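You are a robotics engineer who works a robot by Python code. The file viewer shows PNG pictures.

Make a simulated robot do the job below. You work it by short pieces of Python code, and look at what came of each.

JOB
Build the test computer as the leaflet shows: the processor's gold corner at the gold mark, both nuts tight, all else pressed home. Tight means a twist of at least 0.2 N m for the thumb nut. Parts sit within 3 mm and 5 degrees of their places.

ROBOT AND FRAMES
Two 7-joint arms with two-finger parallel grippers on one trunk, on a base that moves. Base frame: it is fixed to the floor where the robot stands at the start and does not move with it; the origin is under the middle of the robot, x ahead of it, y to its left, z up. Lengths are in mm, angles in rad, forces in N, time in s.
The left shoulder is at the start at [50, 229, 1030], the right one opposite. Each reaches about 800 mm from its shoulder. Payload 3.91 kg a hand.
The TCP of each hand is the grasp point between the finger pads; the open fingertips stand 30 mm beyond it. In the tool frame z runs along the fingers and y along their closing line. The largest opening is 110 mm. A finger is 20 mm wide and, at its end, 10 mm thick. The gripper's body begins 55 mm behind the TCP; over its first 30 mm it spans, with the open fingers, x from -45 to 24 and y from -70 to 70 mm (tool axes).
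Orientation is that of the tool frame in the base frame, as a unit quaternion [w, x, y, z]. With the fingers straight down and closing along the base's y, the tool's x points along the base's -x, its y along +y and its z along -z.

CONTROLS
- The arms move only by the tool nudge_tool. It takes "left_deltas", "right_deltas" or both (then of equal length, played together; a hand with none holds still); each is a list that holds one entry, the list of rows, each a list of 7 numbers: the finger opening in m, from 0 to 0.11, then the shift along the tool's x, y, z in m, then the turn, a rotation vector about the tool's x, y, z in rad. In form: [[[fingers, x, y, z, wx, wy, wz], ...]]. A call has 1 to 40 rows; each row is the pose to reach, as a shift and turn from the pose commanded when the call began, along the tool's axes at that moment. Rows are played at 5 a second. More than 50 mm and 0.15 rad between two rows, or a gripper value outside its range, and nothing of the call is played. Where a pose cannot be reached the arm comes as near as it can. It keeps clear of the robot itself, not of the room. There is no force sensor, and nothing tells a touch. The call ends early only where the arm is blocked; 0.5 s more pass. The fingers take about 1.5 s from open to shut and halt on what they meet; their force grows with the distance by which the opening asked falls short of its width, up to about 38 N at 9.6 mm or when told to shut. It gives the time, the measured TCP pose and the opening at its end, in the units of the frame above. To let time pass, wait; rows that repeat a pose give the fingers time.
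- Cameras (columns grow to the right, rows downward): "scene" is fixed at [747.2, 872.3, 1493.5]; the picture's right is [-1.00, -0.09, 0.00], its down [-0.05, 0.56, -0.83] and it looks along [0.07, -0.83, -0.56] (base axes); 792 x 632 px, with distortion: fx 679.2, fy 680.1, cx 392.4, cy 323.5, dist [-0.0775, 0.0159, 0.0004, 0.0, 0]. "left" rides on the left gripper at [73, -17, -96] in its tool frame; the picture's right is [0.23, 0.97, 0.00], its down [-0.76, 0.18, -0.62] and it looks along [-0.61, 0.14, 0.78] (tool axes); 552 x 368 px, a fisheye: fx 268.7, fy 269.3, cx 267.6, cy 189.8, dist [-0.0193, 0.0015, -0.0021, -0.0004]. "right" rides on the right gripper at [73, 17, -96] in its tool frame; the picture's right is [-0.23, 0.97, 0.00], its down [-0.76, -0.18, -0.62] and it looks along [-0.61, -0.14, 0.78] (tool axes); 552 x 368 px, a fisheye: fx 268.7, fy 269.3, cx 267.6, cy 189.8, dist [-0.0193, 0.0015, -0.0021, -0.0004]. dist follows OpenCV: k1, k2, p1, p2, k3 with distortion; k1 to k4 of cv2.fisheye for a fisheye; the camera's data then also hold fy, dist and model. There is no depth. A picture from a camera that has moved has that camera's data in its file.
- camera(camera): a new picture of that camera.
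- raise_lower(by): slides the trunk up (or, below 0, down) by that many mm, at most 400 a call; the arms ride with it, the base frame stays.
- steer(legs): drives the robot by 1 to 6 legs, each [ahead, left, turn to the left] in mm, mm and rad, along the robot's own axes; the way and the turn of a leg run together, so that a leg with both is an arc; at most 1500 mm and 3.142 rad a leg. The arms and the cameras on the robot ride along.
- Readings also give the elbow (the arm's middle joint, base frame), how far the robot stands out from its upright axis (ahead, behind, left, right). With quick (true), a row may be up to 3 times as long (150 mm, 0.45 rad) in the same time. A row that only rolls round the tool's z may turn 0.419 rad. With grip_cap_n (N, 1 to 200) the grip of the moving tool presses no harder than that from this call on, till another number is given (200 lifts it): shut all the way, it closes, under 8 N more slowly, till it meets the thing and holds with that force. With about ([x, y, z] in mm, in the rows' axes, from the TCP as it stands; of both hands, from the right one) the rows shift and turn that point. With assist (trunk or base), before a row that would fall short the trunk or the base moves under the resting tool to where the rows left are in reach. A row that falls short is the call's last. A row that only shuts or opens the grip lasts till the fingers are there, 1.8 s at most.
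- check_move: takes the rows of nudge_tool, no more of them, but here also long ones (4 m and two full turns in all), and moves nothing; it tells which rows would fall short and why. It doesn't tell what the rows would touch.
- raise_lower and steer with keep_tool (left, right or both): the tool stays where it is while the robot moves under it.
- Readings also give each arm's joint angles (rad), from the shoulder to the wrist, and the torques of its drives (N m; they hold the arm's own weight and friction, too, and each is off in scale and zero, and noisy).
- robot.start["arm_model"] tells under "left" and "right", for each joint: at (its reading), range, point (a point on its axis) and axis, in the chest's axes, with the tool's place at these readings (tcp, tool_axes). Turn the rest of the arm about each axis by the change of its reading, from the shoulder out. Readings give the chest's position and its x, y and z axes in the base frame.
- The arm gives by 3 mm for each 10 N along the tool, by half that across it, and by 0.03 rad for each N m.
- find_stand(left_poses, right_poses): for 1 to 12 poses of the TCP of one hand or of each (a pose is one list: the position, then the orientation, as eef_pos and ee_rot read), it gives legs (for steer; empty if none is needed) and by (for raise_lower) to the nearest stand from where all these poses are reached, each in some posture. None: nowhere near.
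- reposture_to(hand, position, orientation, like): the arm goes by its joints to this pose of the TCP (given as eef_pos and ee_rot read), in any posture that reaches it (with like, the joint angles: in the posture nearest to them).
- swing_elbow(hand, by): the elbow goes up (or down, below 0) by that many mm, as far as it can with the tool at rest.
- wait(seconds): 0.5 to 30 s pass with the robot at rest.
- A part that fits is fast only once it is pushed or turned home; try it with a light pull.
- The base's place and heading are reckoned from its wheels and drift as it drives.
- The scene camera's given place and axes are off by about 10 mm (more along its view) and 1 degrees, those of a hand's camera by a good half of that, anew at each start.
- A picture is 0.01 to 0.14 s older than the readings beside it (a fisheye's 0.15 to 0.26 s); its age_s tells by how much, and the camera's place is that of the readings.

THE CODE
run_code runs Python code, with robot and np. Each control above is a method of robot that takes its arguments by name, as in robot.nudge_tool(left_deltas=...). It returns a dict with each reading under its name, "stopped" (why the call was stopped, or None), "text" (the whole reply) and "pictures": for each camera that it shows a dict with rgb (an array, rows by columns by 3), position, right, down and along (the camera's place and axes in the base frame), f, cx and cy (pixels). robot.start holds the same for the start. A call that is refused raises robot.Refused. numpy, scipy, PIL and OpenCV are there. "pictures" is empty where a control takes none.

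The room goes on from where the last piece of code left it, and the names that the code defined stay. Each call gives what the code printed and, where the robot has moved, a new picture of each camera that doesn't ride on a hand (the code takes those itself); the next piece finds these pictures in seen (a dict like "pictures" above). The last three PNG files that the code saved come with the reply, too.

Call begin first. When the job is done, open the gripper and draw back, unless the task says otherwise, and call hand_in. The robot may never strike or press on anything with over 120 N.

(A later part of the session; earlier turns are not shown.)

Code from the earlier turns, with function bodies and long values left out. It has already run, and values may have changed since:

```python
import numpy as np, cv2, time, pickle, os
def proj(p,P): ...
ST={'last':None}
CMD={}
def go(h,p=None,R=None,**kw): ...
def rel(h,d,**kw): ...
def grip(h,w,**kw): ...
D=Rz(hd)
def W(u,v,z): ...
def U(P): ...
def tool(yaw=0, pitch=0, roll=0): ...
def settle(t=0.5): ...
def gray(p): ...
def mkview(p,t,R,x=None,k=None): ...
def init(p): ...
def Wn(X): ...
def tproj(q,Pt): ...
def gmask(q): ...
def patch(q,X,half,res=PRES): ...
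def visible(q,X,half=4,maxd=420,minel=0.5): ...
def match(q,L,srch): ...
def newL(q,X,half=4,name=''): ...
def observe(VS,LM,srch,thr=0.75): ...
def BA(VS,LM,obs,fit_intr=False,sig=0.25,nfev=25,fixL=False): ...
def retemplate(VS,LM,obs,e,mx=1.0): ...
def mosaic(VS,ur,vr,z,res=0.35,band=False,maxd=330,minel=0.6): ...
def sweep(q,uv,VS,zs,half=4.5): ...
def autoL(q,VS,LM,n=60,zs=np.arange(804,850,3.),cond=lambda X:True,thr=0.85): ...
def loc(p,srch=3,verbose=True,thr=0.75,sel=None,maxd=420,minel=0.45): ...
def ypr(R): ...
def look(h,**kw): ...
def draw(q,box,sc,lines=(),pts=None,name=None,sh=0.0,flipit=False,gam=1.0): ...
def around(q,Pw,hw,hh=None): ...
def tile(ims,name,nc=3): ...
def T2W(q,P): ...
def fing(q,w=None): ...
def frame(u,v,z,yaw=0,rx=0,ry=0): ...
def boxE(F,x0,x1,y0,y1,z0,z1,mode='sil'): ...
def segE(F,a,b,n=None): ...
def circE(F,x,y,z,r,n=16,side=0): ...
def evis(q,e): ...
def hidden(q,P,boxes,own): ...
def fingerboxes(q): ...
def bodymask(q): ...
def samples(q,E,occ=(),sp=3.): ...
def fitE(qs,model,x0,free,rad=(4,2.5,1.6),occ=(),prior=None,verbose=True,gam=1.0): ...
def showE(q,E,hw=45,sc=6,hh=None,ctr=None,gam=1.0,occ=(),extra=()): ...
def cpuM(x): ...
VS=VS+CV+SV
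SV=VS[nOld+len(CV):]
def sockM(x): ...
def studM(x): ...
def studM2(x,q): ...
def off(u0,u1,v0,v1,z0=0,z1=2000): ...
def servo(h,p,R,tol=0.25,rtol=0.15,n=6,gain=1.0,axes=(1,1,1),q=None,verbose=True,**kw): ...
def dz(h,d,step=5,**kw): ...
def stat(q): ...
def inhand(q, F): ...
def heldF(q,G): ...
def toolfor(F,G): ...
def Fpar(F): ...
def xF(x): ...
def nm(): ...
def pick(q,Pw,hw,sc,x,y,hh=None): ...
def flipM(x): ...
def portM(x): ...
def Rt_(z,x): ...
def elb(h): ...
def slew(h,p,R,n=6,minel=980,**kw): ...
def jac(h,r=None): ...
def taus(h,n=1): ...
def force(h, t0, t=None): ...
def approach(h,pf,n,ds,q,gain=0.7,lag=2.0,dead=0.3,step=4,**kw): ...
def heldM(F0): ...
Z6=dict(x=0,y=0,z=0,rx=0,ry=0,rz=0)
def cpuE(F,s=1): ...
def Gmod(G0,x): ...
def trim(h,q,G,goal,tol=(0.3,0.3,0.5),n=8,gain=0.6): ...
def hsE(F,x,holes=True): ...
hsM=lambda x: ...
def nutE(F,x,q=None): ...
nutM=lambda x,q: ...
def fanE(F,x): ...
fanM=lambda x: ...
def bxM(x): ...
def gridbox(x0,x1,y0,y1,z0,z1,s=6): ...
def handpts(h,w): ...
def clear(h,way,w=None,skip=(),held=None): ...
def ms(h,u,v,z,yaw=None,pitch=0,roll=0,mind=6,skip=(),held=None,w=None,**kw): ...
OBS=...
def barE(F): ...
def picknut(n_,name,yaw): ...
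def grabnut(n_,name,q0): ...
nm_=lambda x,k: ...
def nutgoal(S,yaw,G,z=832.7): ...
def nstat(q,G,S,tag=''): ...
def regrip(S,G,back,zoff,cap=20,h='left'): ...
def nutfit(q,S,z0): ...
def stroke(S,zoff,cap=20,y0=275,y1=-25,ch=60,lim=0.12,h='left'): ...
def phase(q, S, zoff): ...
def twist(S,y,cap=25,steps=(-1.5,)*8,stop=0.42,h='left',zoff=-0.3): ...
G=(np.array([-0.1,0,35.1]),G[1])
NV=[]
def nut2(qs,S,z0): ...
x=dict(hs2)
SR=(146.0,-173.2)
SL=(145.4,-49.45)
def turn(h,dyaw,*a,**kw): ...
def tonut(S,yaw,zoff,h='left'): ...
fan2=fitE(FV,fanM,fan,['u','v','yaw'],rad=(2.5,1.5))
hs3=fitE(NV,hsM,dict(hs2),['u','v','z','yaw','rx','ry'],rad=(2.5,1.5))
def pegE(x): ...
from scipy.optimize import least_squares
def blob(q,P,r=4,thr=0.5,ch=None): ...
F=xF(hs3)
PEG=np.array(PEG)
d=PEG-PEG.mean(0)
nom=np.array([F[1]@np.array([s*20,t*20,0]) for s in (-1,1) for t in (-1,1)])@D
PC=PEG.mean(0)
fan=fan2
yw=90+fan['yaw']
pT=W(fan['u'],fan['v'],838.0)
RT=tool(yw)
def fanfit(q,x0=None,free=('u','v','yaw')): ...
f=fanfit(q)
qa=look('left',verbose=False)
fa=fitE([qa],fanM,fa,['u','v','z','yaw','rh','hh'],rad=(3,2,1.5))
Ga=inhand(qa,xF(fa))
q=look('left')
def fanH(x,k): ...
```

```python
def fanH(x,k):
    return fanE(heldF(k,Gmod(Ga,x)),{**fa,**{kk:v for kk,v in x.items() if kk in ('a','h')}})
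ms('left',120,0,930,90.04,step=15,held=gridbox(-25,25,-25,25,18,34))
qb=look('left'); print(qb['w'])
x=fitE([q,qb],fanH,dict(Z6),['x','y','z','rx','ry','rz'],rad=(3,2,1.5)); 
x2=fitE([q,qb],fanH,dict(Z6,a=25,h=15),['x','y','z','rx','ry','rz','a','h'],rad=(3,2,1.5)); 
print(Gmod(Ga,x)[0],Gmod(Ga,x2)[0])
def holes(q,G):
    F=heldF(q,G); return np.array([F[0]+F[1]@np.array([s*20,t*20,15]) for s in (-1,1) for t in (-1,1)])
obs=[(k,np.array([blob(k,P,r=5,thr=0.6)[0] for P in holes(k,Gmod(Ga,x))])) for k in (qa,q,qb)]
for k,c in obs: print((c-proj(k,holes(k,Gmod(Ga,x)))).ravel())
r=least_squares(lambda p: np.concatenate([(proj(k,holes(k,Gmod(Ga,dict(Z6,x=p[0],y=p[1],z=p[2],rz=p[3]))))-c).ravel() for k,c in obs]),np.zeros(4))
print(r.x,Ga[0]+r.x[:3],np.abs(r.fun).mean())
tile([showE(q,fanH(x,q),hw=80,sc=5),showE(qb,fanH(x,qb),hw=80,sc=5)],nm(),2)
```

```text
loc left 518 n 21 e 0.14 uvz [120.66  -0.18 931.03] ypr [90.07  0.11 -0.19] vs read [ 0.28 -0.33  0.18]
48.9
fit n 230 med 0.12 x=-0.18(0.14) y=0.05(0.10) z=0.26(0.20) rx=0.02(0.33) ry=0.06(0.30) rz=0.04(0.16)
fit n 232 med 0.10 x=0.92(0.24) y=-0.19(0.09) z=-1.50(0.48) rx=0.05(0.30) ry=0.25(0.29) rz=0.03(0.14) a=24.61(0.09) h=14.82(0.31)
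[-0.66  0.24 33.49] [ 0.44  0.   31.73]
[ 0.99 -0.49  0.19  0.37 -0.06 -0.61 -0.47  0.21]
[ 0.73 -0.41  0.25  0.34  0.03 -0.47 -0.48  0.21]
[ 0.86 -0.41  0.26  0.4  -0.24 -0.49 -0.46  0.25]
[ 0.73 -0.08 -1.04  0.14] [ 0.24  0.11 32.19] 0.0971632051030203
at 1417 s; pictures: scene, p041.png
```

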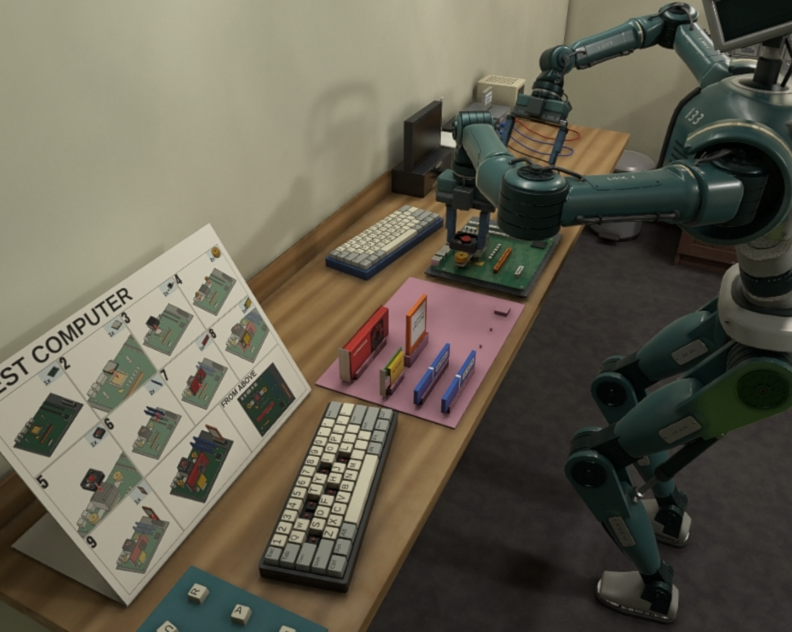

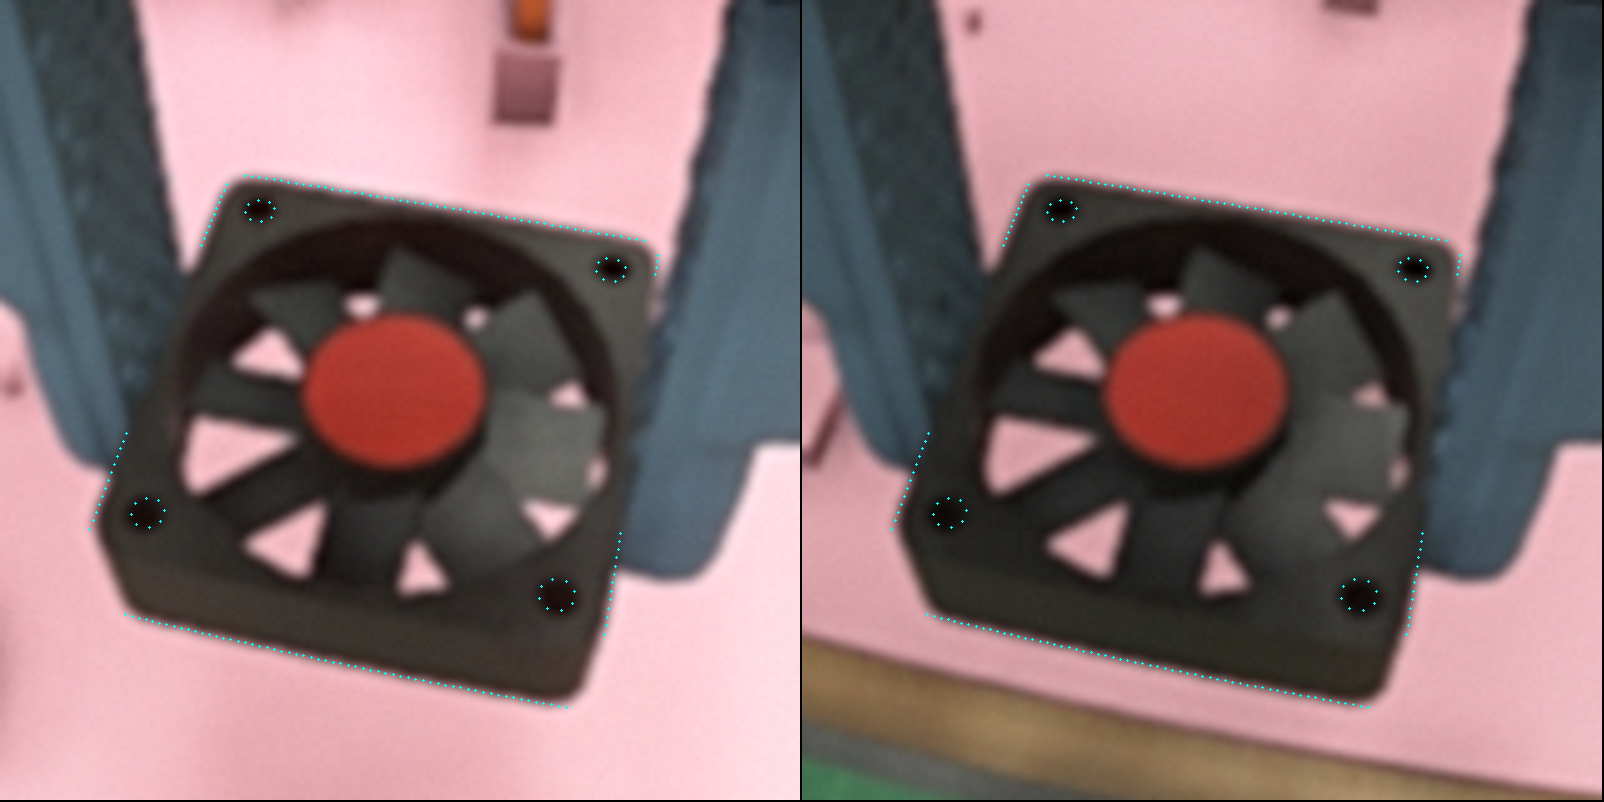

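```python
Gf=Gmod(Ga,dict(Z6,x=r.x[0],y=r.x[1],z=r.x[2],rz=r.x[3])); G_nut=G
off(110,180,-145,-75,835,2000)
Ft=frame(PC[0],PC[1],865.0,0.04,-0.5,0)
pT,RT=toolfor(Ft,Gf); print(U(pT),ypr(RT))
ms('left',PC[0],PC[1],930,90.04,step=15,held=gridbox(-25,25,-25,25,18,34))
go('left',pT+[0,0,14],RT,step=6)
q=servo('left',pT+[0,0,12],RT,tol=0.3,rtol=0.35,gain=0.7,n=8); stat(q); print(Fpar(heldF(q,Gf)))
c=np.array([blob(q,P,r=5,thr=0.6)[0] for P in holes(q,Gf)]); print((c-proj(q,holes(q,Gf))).ravel())
qr=look('right')
tile([draw(q,around(q,heldF(q,Gf)[0],110),4),draw(qr,around(qr,heldF(q,Gf)[0],55),8,flipit=True)],nm(),2)
```

```text
[ 144.84 -109.27  897.19] [90.08 -0.71  0.04]
  servo 0 n 56 e 0.11 err [-0.64  0.22 -1.42] rot [-0.14  0.02 -0.02]
  servo 1 n 56 e 0.10 err [-0.18 -0.82 -0.33] rot [-0.15 -0.   -0.04]
  servo 2 n 59 e 0.10 err [ 0.39  0.39 -0.29] rot [ 0.35  0.2  -0.02]
  servo 3 n 59 e 0.11 err [ 0.32  0.18 -0.26] rot [ 0.34  0.2  -0.04]
  servo 4 n 57 e 0.11 err [-0.32 -0.87 -0.22] rot [-0.16 -0.03 -0.05]
  servo 5 n 58 e 0.10 err [ 0.15  0.4  -0.11] rot [-0.12 -0.02 -0.06]
  servo 6 n 56 e 0.12 err [-0.69  0.02  0.05] rot [-0.12 -0.01 -0.05]
  servo 7 n 56 e 0.11 err [-0.69  0.03  0.03] rot [-0.12 -0.01 -0.04]
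  servo 8 n 56 e 0.10 err [ 0.65 -0.46  0.06] rot [-0.16  0.   -0.05]
  at [ 144.2  -108.82  909.13] ypr [90.14 -0.55  0.04] cmd-act [-0.33 -0.79  0.44] w 48.9 n 56 e 0.10 tau [15.45, 0.38, 6.66, -0.45, -0.1, -0.07, 0.11]
{'u': np.float64(144.07141319747225), 'v': np.float64(-109.37117948401118), 'z': np.float64(876.9366570675376), 'yaw': np.float64(0.09472762501460337), 'ry': np.float64(-0.0007478247359983176), 'rx': np.float64(-0.34411091119761306)}
[-0.15 -0.06 -0.11 -0.05  0.03  0.19 -0.02  0.09]
loc right 528 n 23 e 0.28 uvz [ 108.77 -360.1   978.02] ypr [79.97 30.14  0.12] vs read [-0.34  0.06  0.49]
at 1429 s; pictures: scene, p042.png
```

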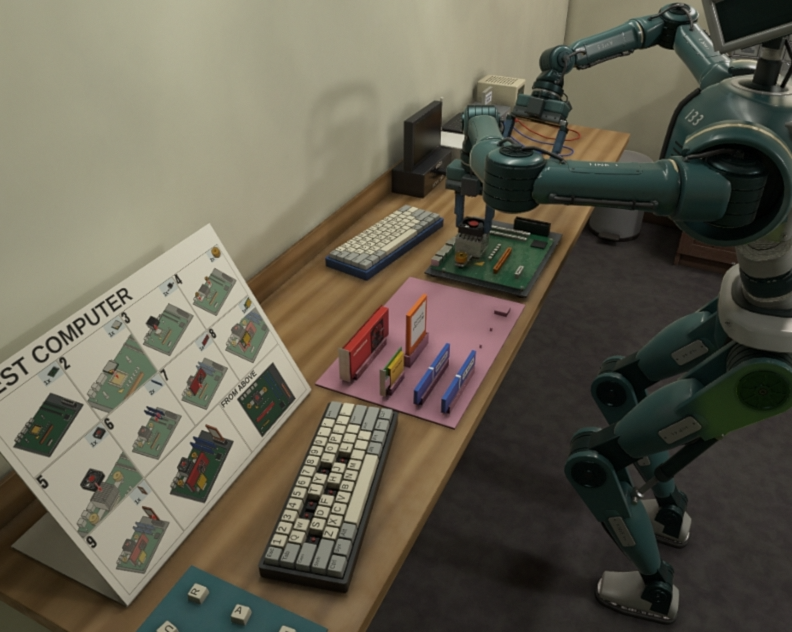

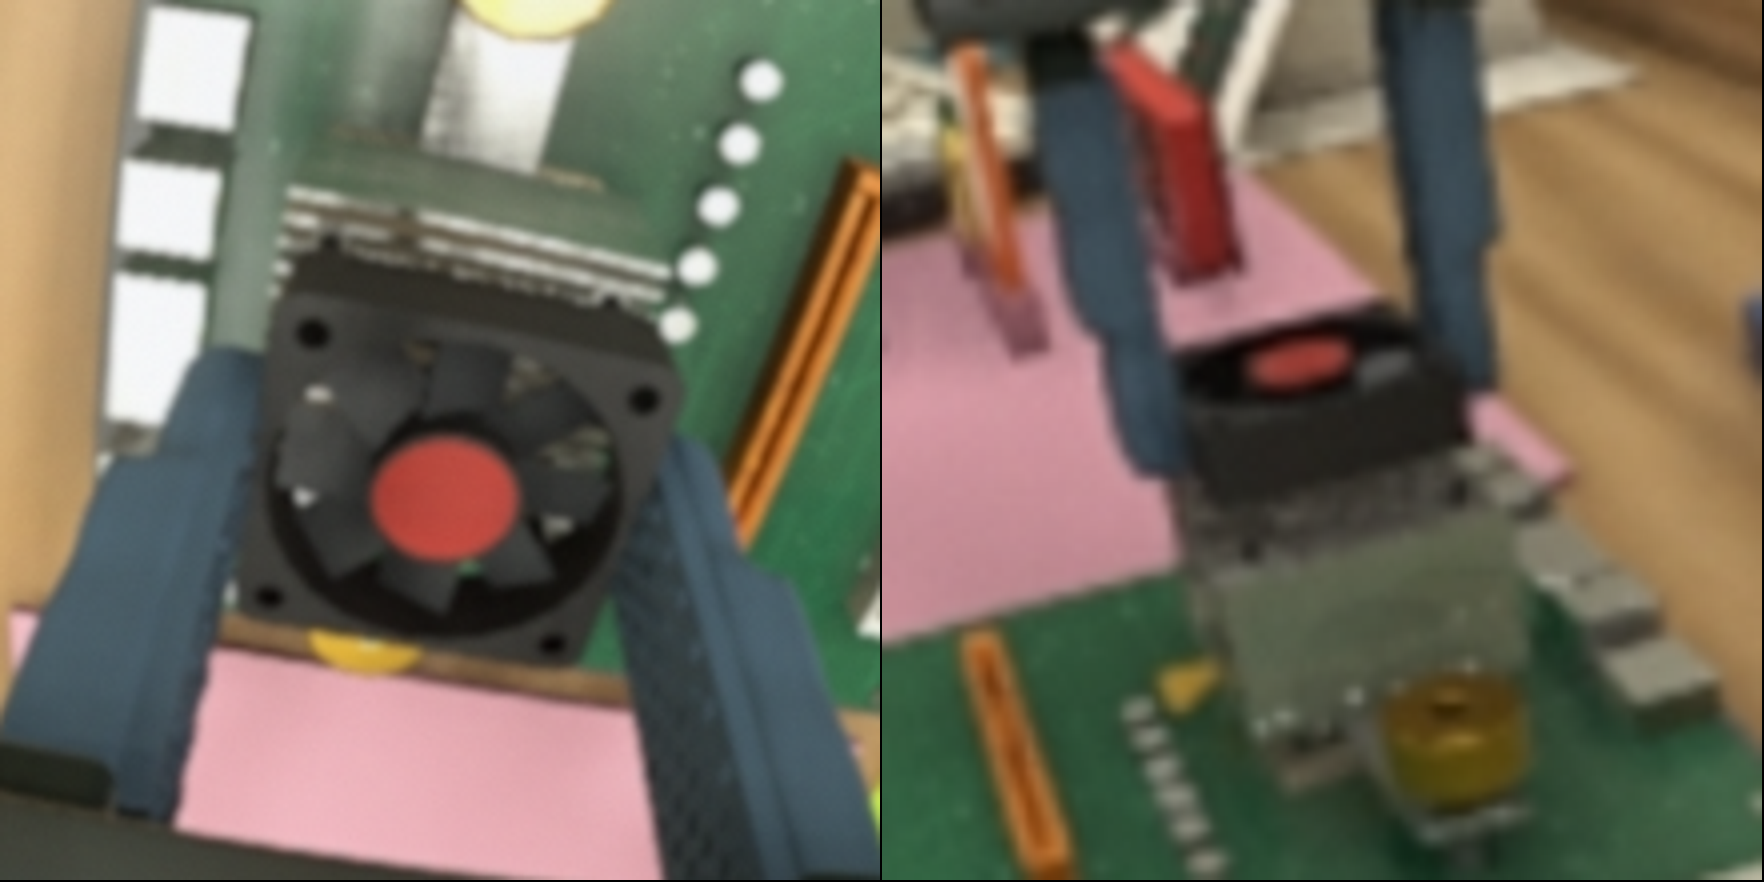

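```python
q=trim('left',q,Gf,(PC[0],PC[1],872.5),tol=(0.3,0.3,0.8),n=6)
res=approach('left',pT,np.array([0,0,1.]),[6,5,4,3,2,1,0],q,lag=2.0)
q=look('left'); print(Fpar(heldF(q,Gf)))
c=np.array([blob(q,P,r=5,thr=0.6)[0] for P in holes(q,Gf)]); print((c-proj(q,holes(q,Gf))).ravel())
qr=look('right')
tile([draw(q,around(q,heldF(q,Gf)[0],110),4),draw(qr,around(qr,heldF(q,Gf)[0],55),8,flipit=True)],nm(),2)
```

```text
trim 0 [ 0.65 -0.54 -4.44] w 48.9 n 56
  trim 1 [-0.7   0.07 -1.18] w 48.9 n 57
  trim 2 [-0.8  -0.06 -1.38] w 48.9 n 57
  trim 3 [ 0.61 -0.61 -0.16] w 48.9 n 55
  trim 4 [ 0.08  0.22 -0.09] w 48.9 n 56
  d 6.0 at 5.42 lag -0.58 lat [-0.08 -0.34  0.  ] F [-1.  -0.6 -0.2] w 48.9 n 56 e 0.10 ypr [90.14 -0.57  0.08]
  d 5.0 at 4.29 lag -0.71 lat [-0.11 -0.39  0.  ] F [-0.5 -0.8 -0.2] w 48.9 n 56 e 0.09 ypr [90.13 -0.54  0.06]
  d 4.0 at 3.16 lag -0.84 lat [-0.05 -0.35  0.  ] F [-1.1 -1.7 -0.4] w 48.9 n 56 e 0.21 ypr [90.12 -0.71  0.11]
  d 3.0 at 1.56 lag -1.44 lat [-0.11 -0.56  0.  ] F [ 0.2 -1.  -0.2] w 48.9 n 56 e 0.11 ypr [90.11 -0.7   0.44]
  d 2.0 at 0.40 lag -1.60 lat [-0.12 -0.56  0.  ] F [-0.6 -0.2 -0.1] w 48.9 n 56 e 0.10 ypr [90.12 -0.7   0.43]
  d 1.0 at -0.26 lag -1.26 lat [ 0.17 -0.21  0.  ] F [-3.1  1.5 -0.9] w 48.9 n 56 e 0.11 ypr [90.09 -0.79  0.1 ]
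  d 0.0 at -0.29 lag -0.29 lat [ 0.11 -0.19  0.  ] F [-4.7  1.9 -2.2] w 48.9 n 56 e 0.12 ypr [90.11 -0.82  0.07]
loc left 540 n 56 e 0.12 uvz [ 144.94 -109.47  896.89] ypr [90.1  -0.82  0.06] vs read [0.13 0.28 0.21]
{'u': np.float64(144.7971678837515), 'v': np.float64(-110.17265020512205), 'z': np.float64(864.7001222212932), 'yaw': np.float64(0.06071021905377097), 'ry': np.float64(0.02827159417910753), 'rx': np.float64(-0.6124032552987506)}
[-0.17 -0.07 -0.06 -0.03  0.04  0.2  -0.04  0.07]
loc right 541 n 23 e 0.23 uvz [ 108.66 -360.51  977.92] ypr [79.96 30.15  0.12] vs read [-0.62 -0.2   0.49]
at 1440 s; pictures: scene, p043.png
```

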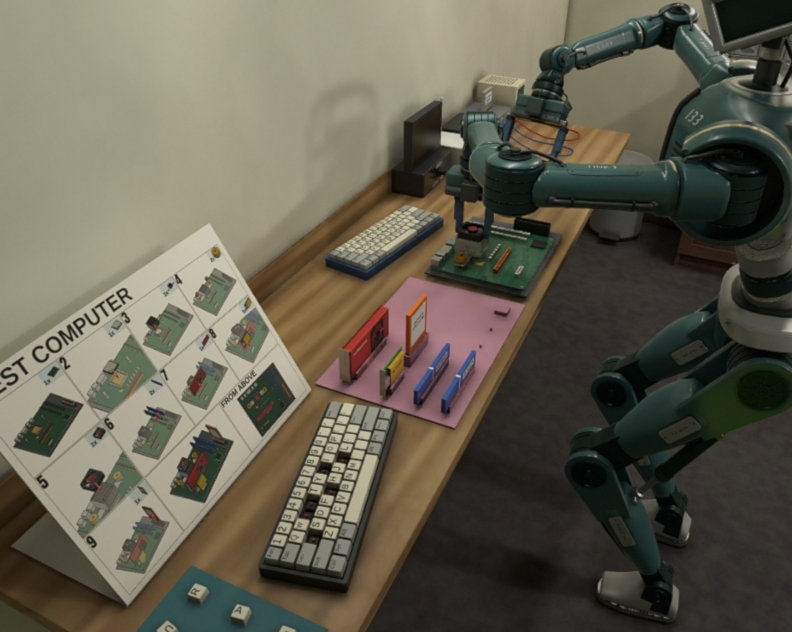

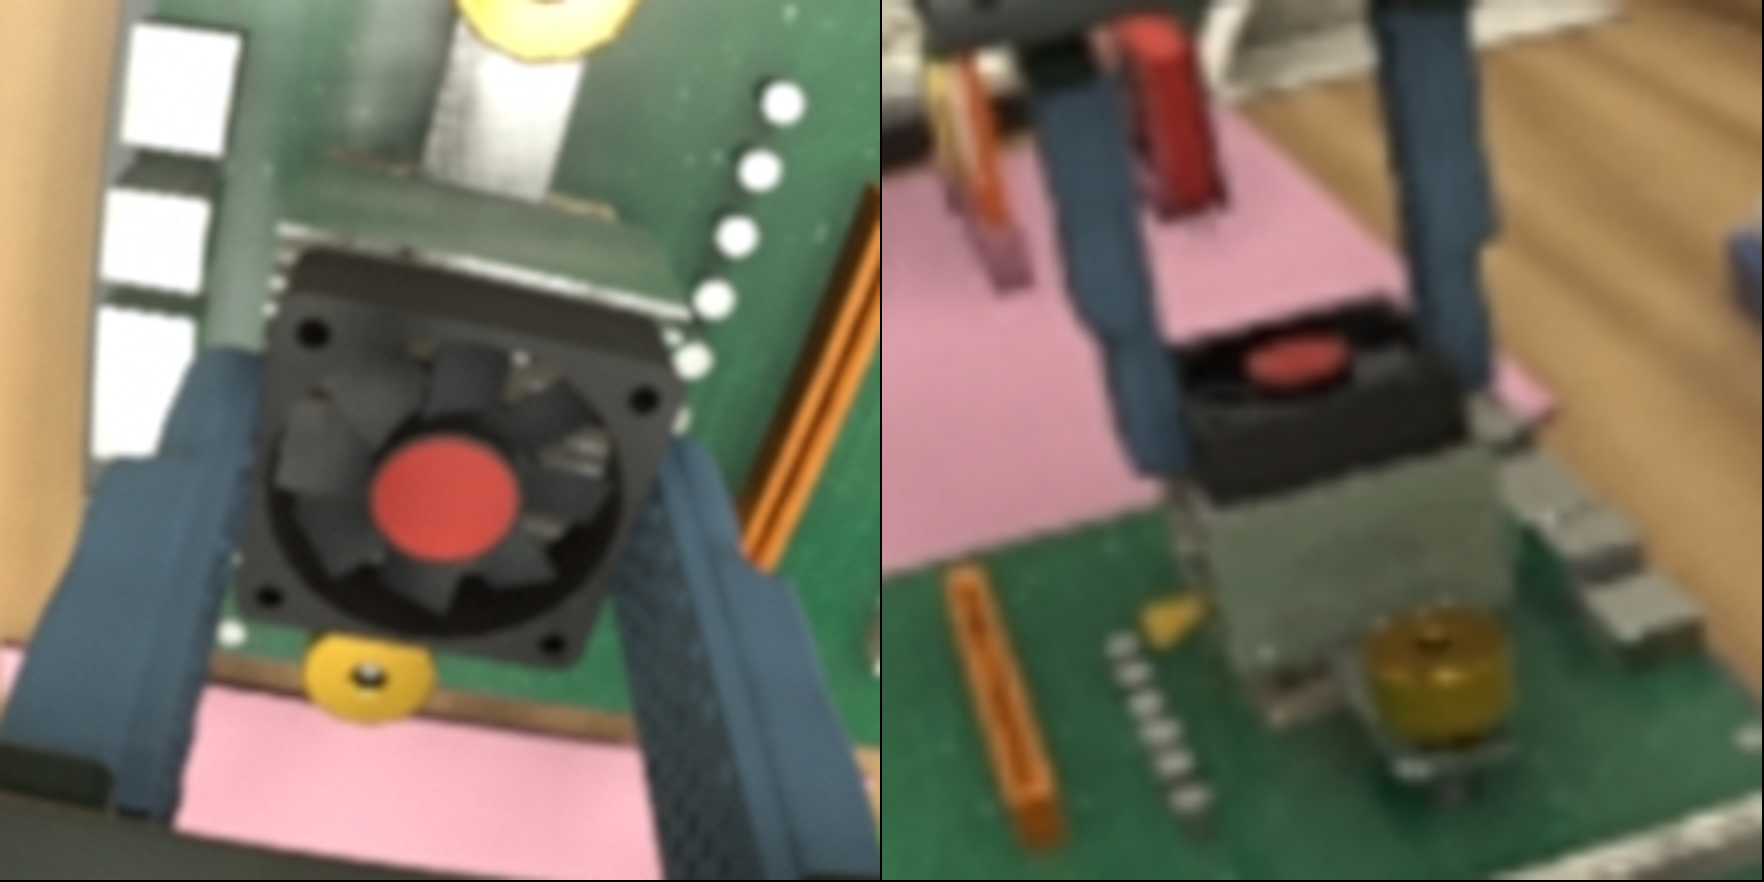

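```python
def push(h,G,steps,t0=None,chk=None):
    out=[]
    for d in steps:
        r=dz(h,d,step=2); q=look(h,verbose=False); f=Fpar(heldF(q,G))
        print(' dz %+.1f'%d,'part %.2f %.2f %.2f'%(f['u'],f['v'],f['z']),'ypr %.2f %.2f %.2f'%(f['yaw'],f['ry'],f['rx']),'cmd-act',(CMD[h][0]-q['t'])@D,'F',force(h,t0) if t0 is not None else '','w',q['w'],'n',q['n'],r.get('stopped') or '', chk(q) if chk else '')
        out.append(q)
        if r.get('stopped'): break
    return out
dz('left',1.0); t0=taus('left',6)
def fchk(q):
    c=np.array([blob(q,P,r=5,thr=0.6)[0] for P in holes(q,Gf)]); return (c-proj(q,holes(q,Gf))).mean(0)
o=push('left',Gf,[-2,-2,-2,-2,-1.5],t0,fchk)
o=push('left',Gf,[4,4,1.5,1,1,1],t0,fchk)
```

```text
dz -2.0 part 144.81 -110.17 864.72 ypr 0.06 0.05 -0.61 cmd-act [-1.24  0.7  -0.12] F [-1.72 -0.56 -4.01] w 48.9 n 56  [-0.05  0.03]
 dz -2.0 part 144.80 -110.17 864.71 ypr 0.06 0.02 -0.62 cmd-act [-1.22  0.7  -2.12] F [-1.56 -2.08 -7.11] w 48.9 n 56  [-0.06  0.03]
 dz -2.0 part 144.80 -110.19 864.72 ypr 0.07 0.02 -0.62 cmd-act [-1.22  0.72 -4.12] F [-0.31 -1.61 -9.47] w 48.9 n 56  [-0.06  0.03]
 dz -2.0 part 144.82 -110.18 864.71 ypr 0.05 0.08 -0.58 cmd-act [-1.28  0.74 -6.11] F [  2.07  -3.49 -13.91] w 48.9 n 56  [-0.05  0.04]
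 dz -1.5 part 144.84 -110.19 864.71 ypr 0.05 0.07 -0.58 cmd-act [-1.29  0.74 -7.61] F [  3.32  -5.04 -17.47] w 48.9 n 56  [-0.05  0.05]
 dz +4.0 part 144.82 -110.19 864.73 ypr 0.05 0.07 -0.61 cmd-act [-1.27  0.73 -3.63] F [ 0.69 -1.93 -9.14] w 48.9 n 56  [-0.06  0.04]
 dz +4.0 part 144.81 -110.19 864.73 ypr 0.07 0.06 -0.61 cmd-act [-1.26  0.73  0.36] F [-1.85 -1.07 -2.36] w 48.9 n 56  [-0.06  0.03]
 dz +1.5 part 144.81 -110.17 864.72 ypr 0.04 0.09 -0.61 cmd-act [-1.28  0.71  1.87] F [-0.65 -0.13 -0.27] w 48.9 n 56  [-0.05  0.05]
 dz +1.0 part 144.79 -110.18 864.72 ypr 0.06 0.07 -0.61 cmd-act [-1.24  0.72  2.88] F [-1.98 -0.62  2.04] w 48.9 n 56  [-0.06  0.05]
 dz +1.0 part 144.79 -110.18 864.72 ypr 0.06 0.08 -0.62 cmd-act [-1.25  0.71  3.88] F [-2.38  0.57  2.87] w 48.9 n 56  [-0.08  0.04]
 dz +1.0 part 144.30 -109.67 868.09 ypr -0.00 -0.02 -0.88 cmd-act [-0.7   0.06  1.51] F [-0.29 -0.08 -0.33] w 48.9 n 55  [-0.06  0.05]
at 1454 s; pictures: scene
```

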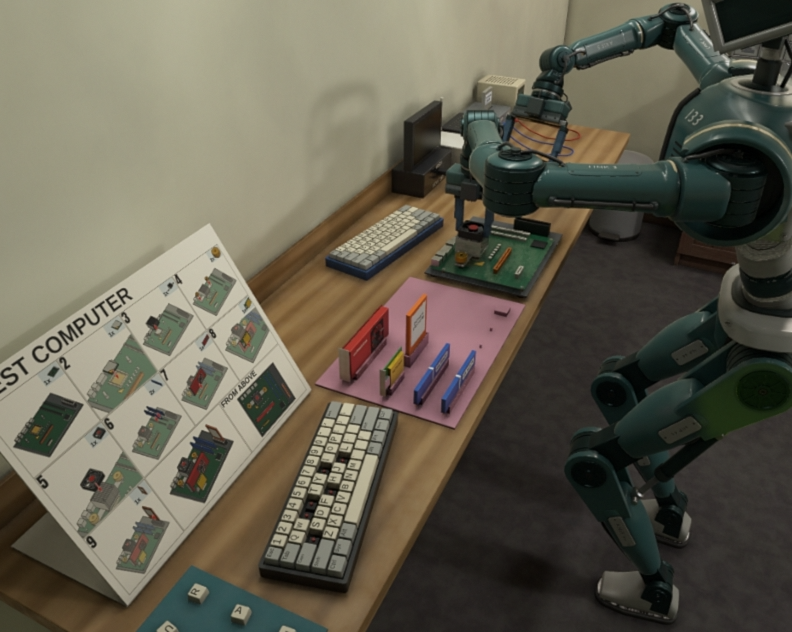

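```python
o=push('left',Gf,[-2,-2,-2,-2,-2,-2,-1],t0,fchk)
o=push('left',Gf,[5,4,1.8],t0,fchk)
o=push('left',Gf,[-4,-4],t0,fchk)
o=push('left',Gf,[5.5],t0,fchk)
grip('left',62); dz('left',45,step=8); q=look('left')
ff=fitE([q],fanM,dict(fa,u=144.8,v=-110.2,z=864.7,yaw=0,a=24.65,h=14.8,rx=-0.6),['u','v','yaw'],rad=(3,2,1.5))
qr=look('right')
tile([showE(q,fanM(ff),hw=90,sc=5),draw(qr,around(qr,xF(ff)[0],55),8,flipit=True)],nm(),2)
```

```text
dz -2.0 part 144.21 -109.76 867.28 ypr 0.01 -0.13 -0.67 cmd-act [-0.55  0.27  0.32] F [-1.73 -3.49 -3.24] w 48.9 n 55  [-0.06  0.04]
 dz -2.0 part 144.24 -109.92 865.54 ypr 0.02 -0.11 -0.70 cmd-act [-0.59  0.4   0.06] F [-0.7  -3.43 -3.3 ] w 48.9 n 55  [-0.06  0.04]
 dz -2.0 part 144.30 -109.83 864.60 ypr 0.01 0.04 -0.62 cmd-act [-0.73  0.36 -1.  ] F [ 0.75 -2.83 -7.35] w 48.9 n 55  [-0.05  0.05]
 dz -2.0 part 144.29 -109.84 864.59 ypr 0.01 0.03 -0.62 cmd-act [-0.72  0.37 -3.  ] F [  2.01  -3.33 -10.9 ] w 48.9 n 55  [-0.04  0.04]
 dz -2.0 part 144.31 -109.86 864.57 ypr 0.01 0.02 -0.62 cmd-act [-0.73  0.39 -4.98] F [  1.99  -4.44 -16.02] w 48.9 n 55  [-0.05  0.04]
 dz -2.0 part 144.33 -109.88 864.58 ypr 0.01 0.02 -0.63 cmd-act [-0.75  0.41 -6.98] F [  3.14  -4.79 -17.85] w 48.9 n 55  [-0.05  0.04]
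 dz -1.0 part 144.33 -109.92 864.57 ypr 0.01 0.01 -0.64 cmd-act [-0.75  0.44 -7.97] F [  3.24  -5.86 -19.54] w 48.9 n 55  [-0.04  0.03]
 dz +5.0 part 144.33 -109.91 864.67 ypr -0.06 0.04 -0.67 cmd-act [-0.77  0.42 -3.07] F [ 2.26 -0.52 -7.68] w 48.9 n 55  [-0.04  0.05]
 dz +4.0 part 144.27 -109.71 864.70 ypr -0.01 0.01 -0.78 cmd-act [-0.69  0.15  0.9 ] F [-0.3  -0.3  -2.33] w 48.9 n 55  [-0.06  0.06]
 dz +1.8 part 144.27 -109.72 865.33 ypr 0.00 0.09 -0.74 cmd-act [-0.73  0.18  2.07] F [ 1.34 -3.12 -1.68] w 48.9 n 55  [-0.05  0.04]
 dz -4.0 part 144.33 -109.76 864.74 ypr 0.01 0.03 -0.74 cmd-act [-0.75  0.22 -1.34] F [ 0.64 -2.3  -5.84] w 48.9 n 55  [-0.05  0.06]
 dz -4.0 part 144.28 -109.74 864.62 ypr 0.01 -0.01 -0.61 cmd-act [-0.68  0.27 -5.22] F [  2.31  -1.45 -11.2 ] w 48.9 n 55  [-0.04  0.03]
 dz +5.5 part 144.31 -109.77 864.71 ypr 0.01 0.09 -0.66 cmd-act [-0.78  0.28  0.19] F [ 1.39 -2.4  -2.6 ] w 48.9 n 55  [-0.04  0.06]
loc left 566 n 64 e 0.11 uvz [ 145.23 -109.04  942.04] ypr [90.08 -0.9   0.13] vs read [-0.18 -1.45 -0.14]
fit n 132 med 0.28 u=144.30(0.07) v=-109.87(0.10) yaw=0.08(0.21)
loc right 567 n 26 e 0.26 uvz [ 109.07 -360.25  978.25] ypr [80.   30.11  0.19] vs read [-0.35 -0.04  0.32]
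at 1470 s; pictures: scene, p044.png
```

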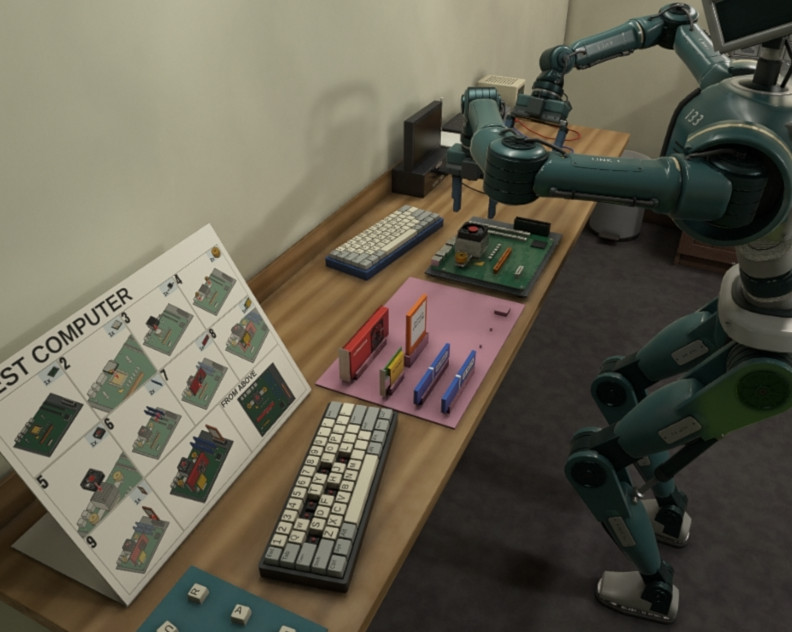

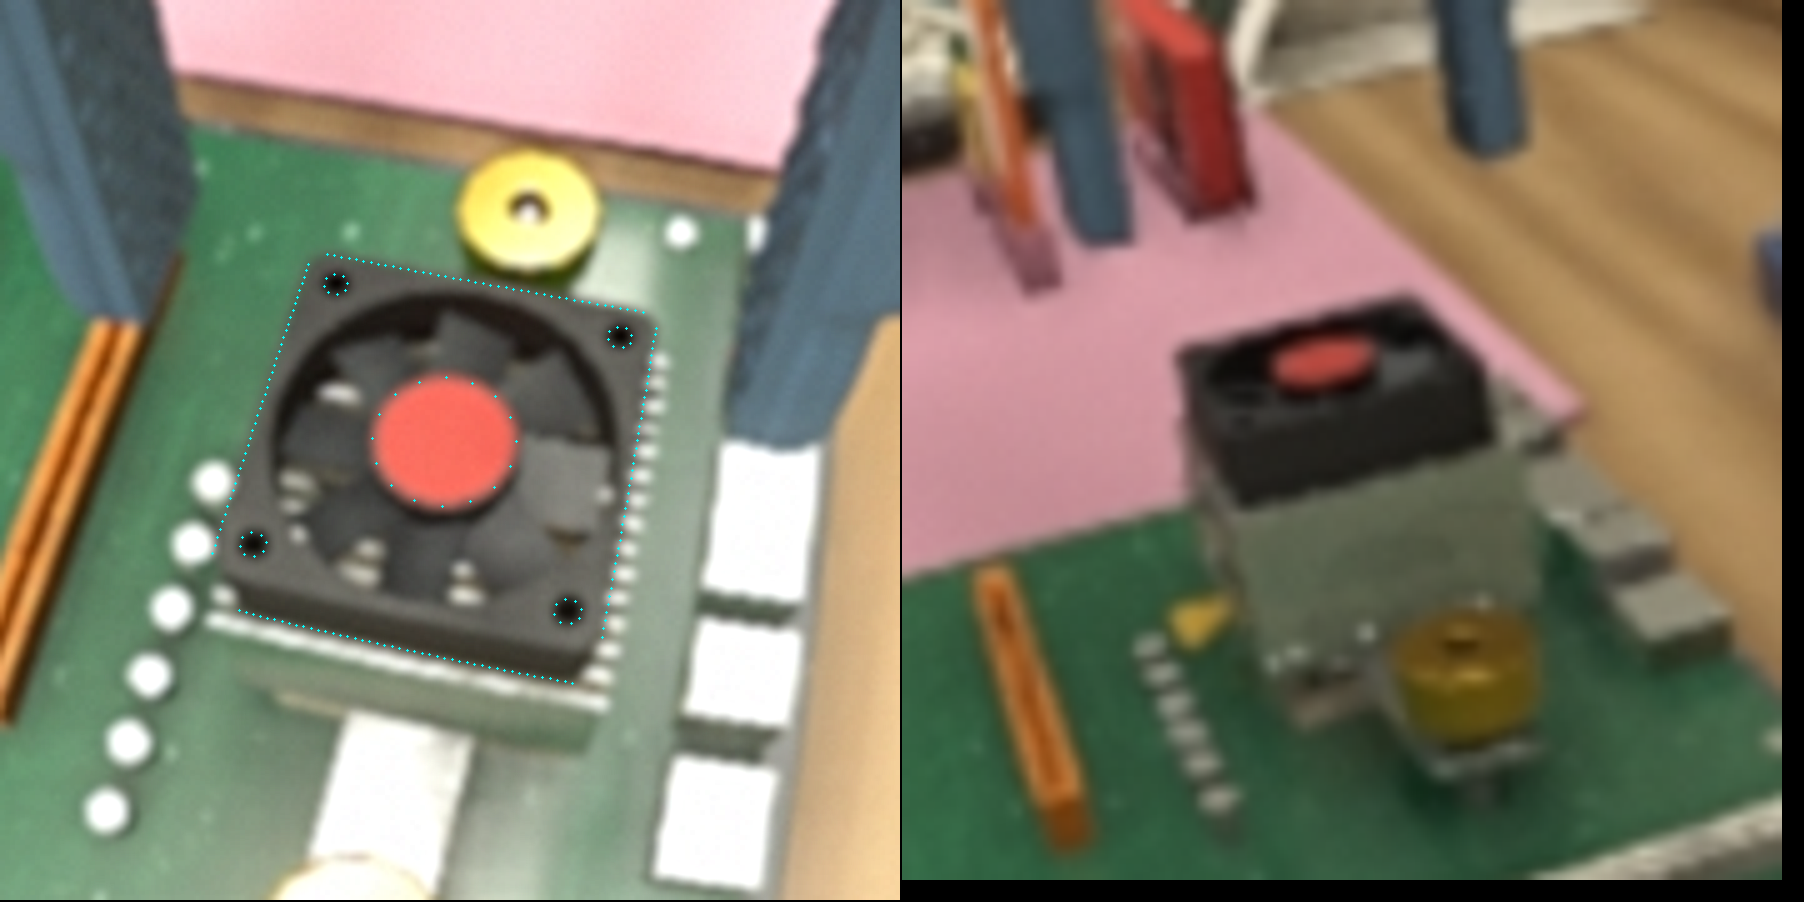

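```python
Ft=frame(144.5,-110.0,864.7,0.05,-0.6,0); pT,RT=toolfor(Ft,Gf)
go('left',pT+[0,0,16],RT,step=8)
q=servo('left',pT+[0,0,16],RT,tol=0.5,rtol=0.4,gain=0.7,n=4,verbose=False)
dz('left',-16); q=look('left'); print(Fpar(heldF(q,Gf)),(CMD['left'][0]-q['t'])@D)
t0=taus('left',6)
grip('left',0,grip_cap_n=25); settle(1.0); grip('left',0,grip_cap_n=200); q=look('left')
def refan(qs,G):
    obs=[(k,np.array([blob(k,P,r=5,thr=0.6)[0] for P in holes(k,G)])) for k in qs]
    r=least_squares(lambda p: np.concatenate([(proj(k,holes(k,Gmod(G,dict(Z6,x=p[0],y=p[1],z=p[2],rz=p[3]))))-c).ravel() for k,c in obs]),np.zeros(4))
    print('refan',r.x,np.abs(r.fun).mean()); return Gmod(G,dict(Z6,x=r.x[0],y=r.x[1],z=r.x[2],rz=r.x[3]))
Gf2=refan([q],Gf); Gf2=refan([q],Gf2); Gf=Gf2; print(Gf[0])
o=push('left',Gf,[0.01,1,1],t0,fchk)
```

```text
loc left 573 n 52 e 0.12 uvz [ 144.32 -108.56  895.18] ypr [90.05 -0.7  -0.33] vs read [0.68 0.05 0.18]
{'u': np.float64(144.3946617775597), 'v': np.float64(-109.19897158976788), 'z': np.float64(862.99150836091), 'yaw': np.float64(0.011643521359378201), 'ry': np.float64(-0.36602792317504657), 'rx': np.float64(-0.4959835895265978)} [-0.73 -0.8   2.15]
loc left 574 n 55 e 0.10 uvz [ 144.73 -108.99  895.27] ypr [90.05 -0.75 -0.37] vs read [0.68 0.01 0.14]
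refan [ 0.5  -0.05 -1.55  0.07] 0.054380413632586055
refan [ 0. -0. -0.  0.] 0.05438042928875575
[ 0.74  0.06 30.65]
 dz +0.0 part 144.89 -110.11 864.65 ypr -0.06 -0.40 -0.57 cmd-act [-1.17 -0.4   2.06] F [-2.14  2.16 -0.48] w 49.0 n 55  [0.03 0.01]
 dz +1.0 part 144.94 -110.16 864.71 ypr -0.05 -0.33 -0.49 cmd-act [-1.26 -0.32  3.  ] F [-1.21  0.5   2.35] w 49.0 n 55  [ 0.01 -0.  ]
 dz +1.0 part 145.03 -110.11 867.83 ypr -0.04 -0.37 -0.45 cmd-act [-1.33 -0.33  0.87] F [ 0.02 -0.58 -0.01] w 49.0 n 55  [0.02 0.02]
at 1485 s; pictures: scene
```

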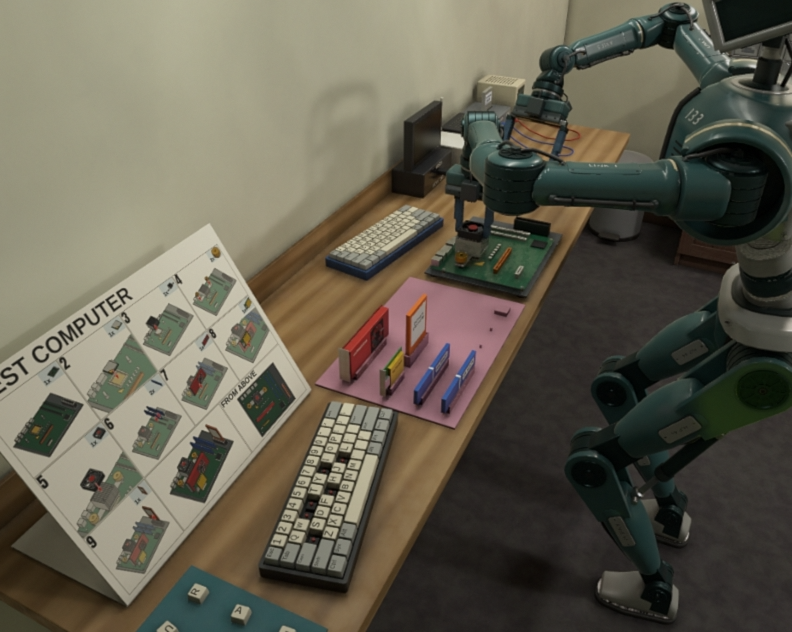

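```python
dz('left',8,step=4); q=look('left',verbose=False)
FC=(144.82,-110.15)
q=trim('left',q,Gf,(FC[0],FC[1],871.5),tol=(0.25,0.25,1.5),n=8)
Ft=frame(FC[0],FC[1],864.7,0.05,-0.6,0); pT=W(FC[0],FC[1],864.7)-q['Rt']@Gf[0]
res=approach('left',pT,np.array([0,0,1.]),[5,3.5,2,1,0],q,lag=2.0,dead=0.25)
o=push('left',Gf,[-2,-2,-2,-2],t0,fchk)
o=push('left',Gf,[4,3],t0,fchk)
for d in [(-1.5,0,0),(3,0,0),(-1.5,0,0),(0,1.5,0),(0,-3,0),(0,1.5,0)]:
    rel('left',D@np.array(d,float)); q=look('left',verbose=False); print(d,U(heldF(q,Gf)[0]),(CMD['left'][0]-q['t'])@D)
```

```text
trim 0 [-0.22  0.09 -4.08] w 49.0 n 57
  trim 1 [ 0.03 -0.93 -1.15] w 49.0 n 56
  trim 2 [ 0.12  0.25 -0.33] w 49.0 n 56
  trim 3 [-0.19  0.24 -0.87] w 49.0 n 56
  d 5.0 at 4.86 lag -0.14 lat [-0.82 -0.55  0.  ] F [ 0.1  0.5 -0.5] w 49.0 n 56 e 0.10 ypr [90.05 -0.72 -0.33]
  d 3.5 at 3.35 lag -0.15 lat [ 0.13 -0.05  0.  ] F [-0.1 -0.4  1. ] w 49.0 n 55 e 0.11 ypr [90.06 -0.73 -0.34]
  d 2.0 at 2.30 lag 0.30 lat [ 0.12 -0.19  0.  ] F [-0.4  0.2  0.5] w 49.0 n 56 e 0.10 ypr [90.06 -0.73 -0.32]
  d 1.0 at 1.16 lag 0.16 lat [ 0.09 -0.17  0.  ] F [ 0.4 -0.2  0.2] w 49.0 n 56 e 0.10 ypr [90.05 -0.72 -0.34]
  d 0.0 at 1.19 lag 1.19 lat [ 0.08 -0.17  0.  ] F [-0.6  0.1 -0. ] w 49.0 n 56 e 0.10 ypr [90.04 -0.72 -0.34]
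 dz -2.0 part 144.87 -110.13 864.64 ypr -0.05 -0.38 -0.52 cmd-act [-0.72 -0.39 -0.74] F [-0.24 -0.94 -3.93] w 49.0 n 55  [ 0.04 -0.  ]
 dz -2.0 part 144.86 -110.11 864.62 ypr -0.06 -0.40 -0.53 cmd-act [-0.7  -0.41 -2.73] F [ 1.52 -0.64 -6.19] w 49.0 n 55  [0.02 0.01]
 dz -2.0 part 144.88 -110.12 864.62 ypr -0.06 -0.41 -0.54 cmd-act [-0.71 -0.4  -4.72] F [ 1.44 -1.11 -8.88] w 49.0 n 55  [0.03 0.02]
 dz -2.0 part 144.87 -110.12 864.62 ypr -0.04 -0.44 -0.52 cmd-act [-0.68 -0.4  -6.73] F [ -0.36  -2.89 -13.26] w 49.0 n 55  [0.05 0.01]
 dz +4.0 part 144.86 -110.12 864.61 ypr -0.05 -0.41 -0.50 cmd-act [-0.7  -0.38 -2.72] F [ 0.14 -3.72 -8.2 ] w 49.0 n 55  [0.03 0.  ]
 dz +3.0 part 144.87 -110.11 864.61 ypr -0.05 -0.40 -0.49 cmd-act [-0.71 -0.39  0.29] F [-0.23 -2.75 -2.28] w 49.0 n 55  [0.03 0.02]
(-1.5, 0, 0) [ 144.85 -110.12  864.62] [-2.18 -0.4   0.28]
(3, 0, 0) [ 144.89 -110.14  864.64] [ 0.74 -0.35  0.25]
(-1.5, 0, 0) [ 144.87 -110.15  864.65] [-0.73 -0.36  0.24]
(0, 1.5, 0) [ 144.88 -110.15  864.67] [-0.72  1.12  0.23]
(0, -3, 0) [ 144.87 -110.12  864.63] [-0.71 -1.89  0.27]
(0, 1.5, 0) [ 144.9  -110.14  864.65] [-0.78 -0.39  0.25]
at 1506 s; pictures: scene
```

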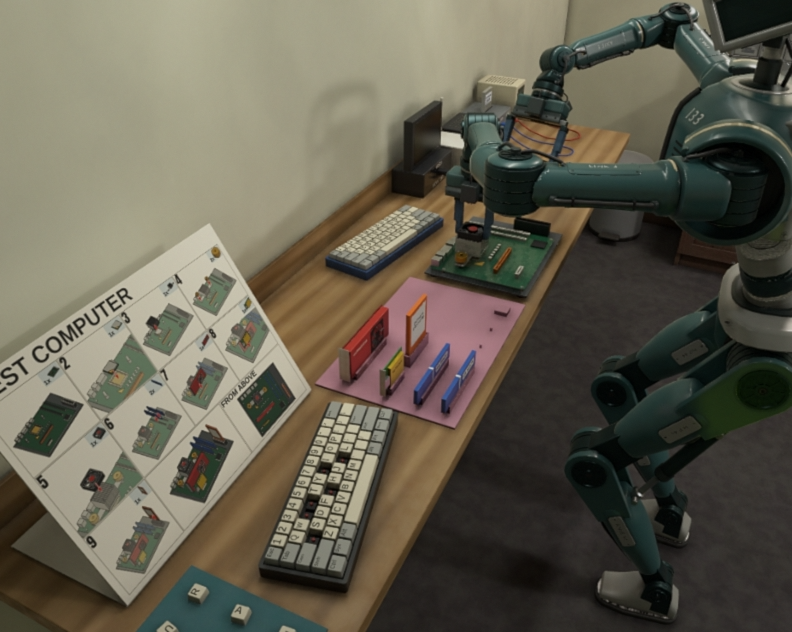

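```python
o=push('left',Gf,[1.2,1.0,-3.5,-3,4],t0,fchk)
grip('left',62); dz('left',45,step=8); q=look('left')
ff=fitE([q],fanM,dict(fa,u=144.8,v=-110.2,z=864.7,yaw=0,a=24.65,h=14.8,rx=-0.6),['u','v','yaw'],rad=(3,2,1.5))
OBS['hs']=(118,173,-139,-82,800,881); OBS.pop('fan')
print('SR phase',phase(q,SR,0.8),'SL phase',phase(q,SL,-0.35))
print(len(SV),len(VS)); 
for i,k in enumerate(SV): print(i,k['cam'],U(k['t']).round(0),np.round(ypr(k['Rt'])))
```

```text
dz +1.2 part 144.88 -110.11 864.63 ypr -0.05 -0.37 -0.55 cmd-act [-0.74 -0.42  1.46] F [-0.01  0.19  0.08] w 49.0 n 55  [0.02 0.02]
 dz +1.0 part 144.87 -110.11 864.64 ypr -0.06 -0.34 -0.56 cmd-act [-0.74 -0.42  2.45] F [-0.15  0.27  5.17] w 49.0 n 55  [0.02 0.01]
 dz -3.5 part 144.85 -110.13 864.61 ypr -0.05 -0.39 -0.53 cmd-act [-0.69 -0.39 -1.02] F [ 0.2  -0.16 -2.92] w 49.0 n 55  [0.03 0.  ]
 dz -3.0 part 144.89 -110.12 864.63 ypr -0.05 -0.39 -0.54 cmd-act [-0.73 -0.4  -4.03] F [ 0.49 -1.12 -7.47] w 49.0 n 55  [0.05 0.01]
 dz +4.0 part 144.88 -110.11 864.63 ypr -0.05 -0.40 -0.52 cmd-act [-0.71 -0.4  -0.03] F [-1.73 -1.77 -2.43] w 49.0 n 55  [0.02 0.02]
loc left 604 n 63 e 0.10 uvz [ 144.44 -110.21  940.45] ypr [90.08 -0.69 -0.39] vs read [-0.29 -0.49  0.68]
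fit n 130 med 0.24 u=144.73(0.07) v=-110.26(0.09) yaw=0.12(0.20)
SR phase (np.float64(0.5597031240785898), np.float64(0.1190161041763308)) SL phase (np.float64(11.235787659540867), np.float64(0.058251760906883644))
22 72
0 right [ 147. -121.  896.] [90.  0. -0.]
1 right [ 146. -150.  894.] [80. 25.  0.]
2 right [ 146. -110.  894.] [180.   0.   0.]
3 right [ 145. -111.  894.] [-90.   0.  -0.]
4 right [ 145. -110.  889.] [-0. -0. -0.]
5 right [ 115. -109.  890.] [ 0. 25.  0.]
6 right [  71. -100.  890.] [ 0. 10.  0.]
7 right [ 60. -88. 889.] [ 0. -0. -0.]
8 right [110. -90. 892.] [ 0. -0.  0.]
9 right [  60. -230.  901.] [-0. -0.  0.]
10 right [ 129. -229.  901.] [0. 0. 0.]
11 right [ 195. -229.  900.] [ 0.  0. -0.]
12 right [  96. -279.  905.] [-0. -0.  0.]
13 right [  62. -269.  906.] [-90.   0.   0.]
14 right [ 129. -249.  899.] [-90.   0.  -0.]
15 right [ 50. -99. 891.] [-90.  -0.  -0.]
16 right [ 49. -90. 890.] [180.  -0.  -0.]
17 right [ 120. -231.  907.] [180.   0.   0.]
18 right [  40. -271.  907.] [180.   0.   0.]
19 right [  55. -239.  906.] [90.  0.  0.]
20 right [ 132. -190.  899.] [90.  0.  0.]
21 right [ 54. -69. 891.] [90.  0.  0.]
at 1514 s; pictures: scene
```

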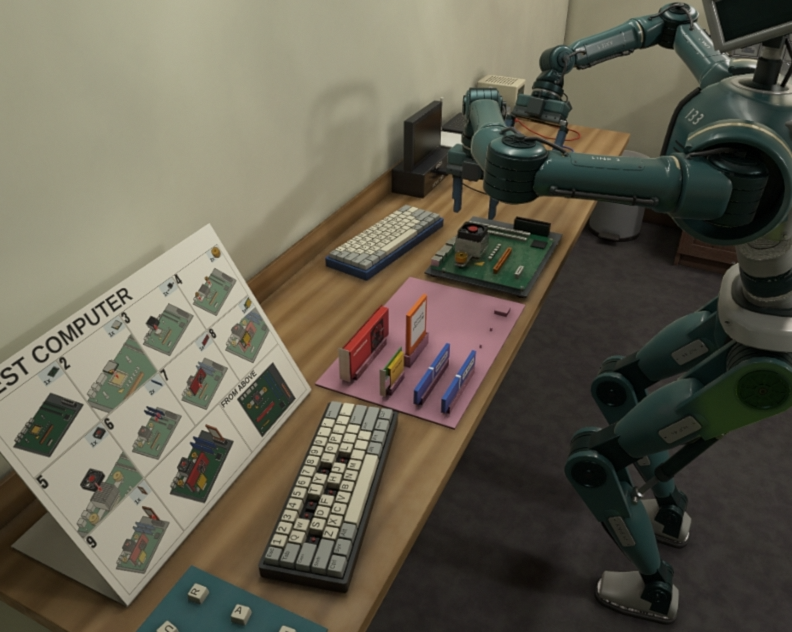

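```python
from PIL import Image
def ortho(q,ur,vr,z,res=0.15):
    us=np.arange(ur[0],ur[1],res); vs=np.arange(vr[0],vr[1],res)
    P=Wn(np.stack([*np.meshgrid(us,vs[::-1]),np.full((len(vs),len(us)),z)],-1).reshape(-1,3))
    uv=proj(q,P).reshape(len(vs),len(us),2).astype(np.float32)
    import cv2
    return cv2.remap(q['rgb'],uv[...,0],uv[...,1],cv2.INTER_CUBIC)
ims=[ortho(SV[i],(50,210),(-248,-206),827,0.1) for i in (9,10,11,17)]
n_=nm(); Image.fromarray(np.vstack(ims)).save(n_)
ims=[ortho(SV[i],(50,210),(-248,-206),827,0.1) for i in (13,14,19,20)]
n_=nm(); Image.fromarray(np.vstack(ims)).save(n_)
```

```text
at 1514 s; pictures: p045.png, p046.png
```

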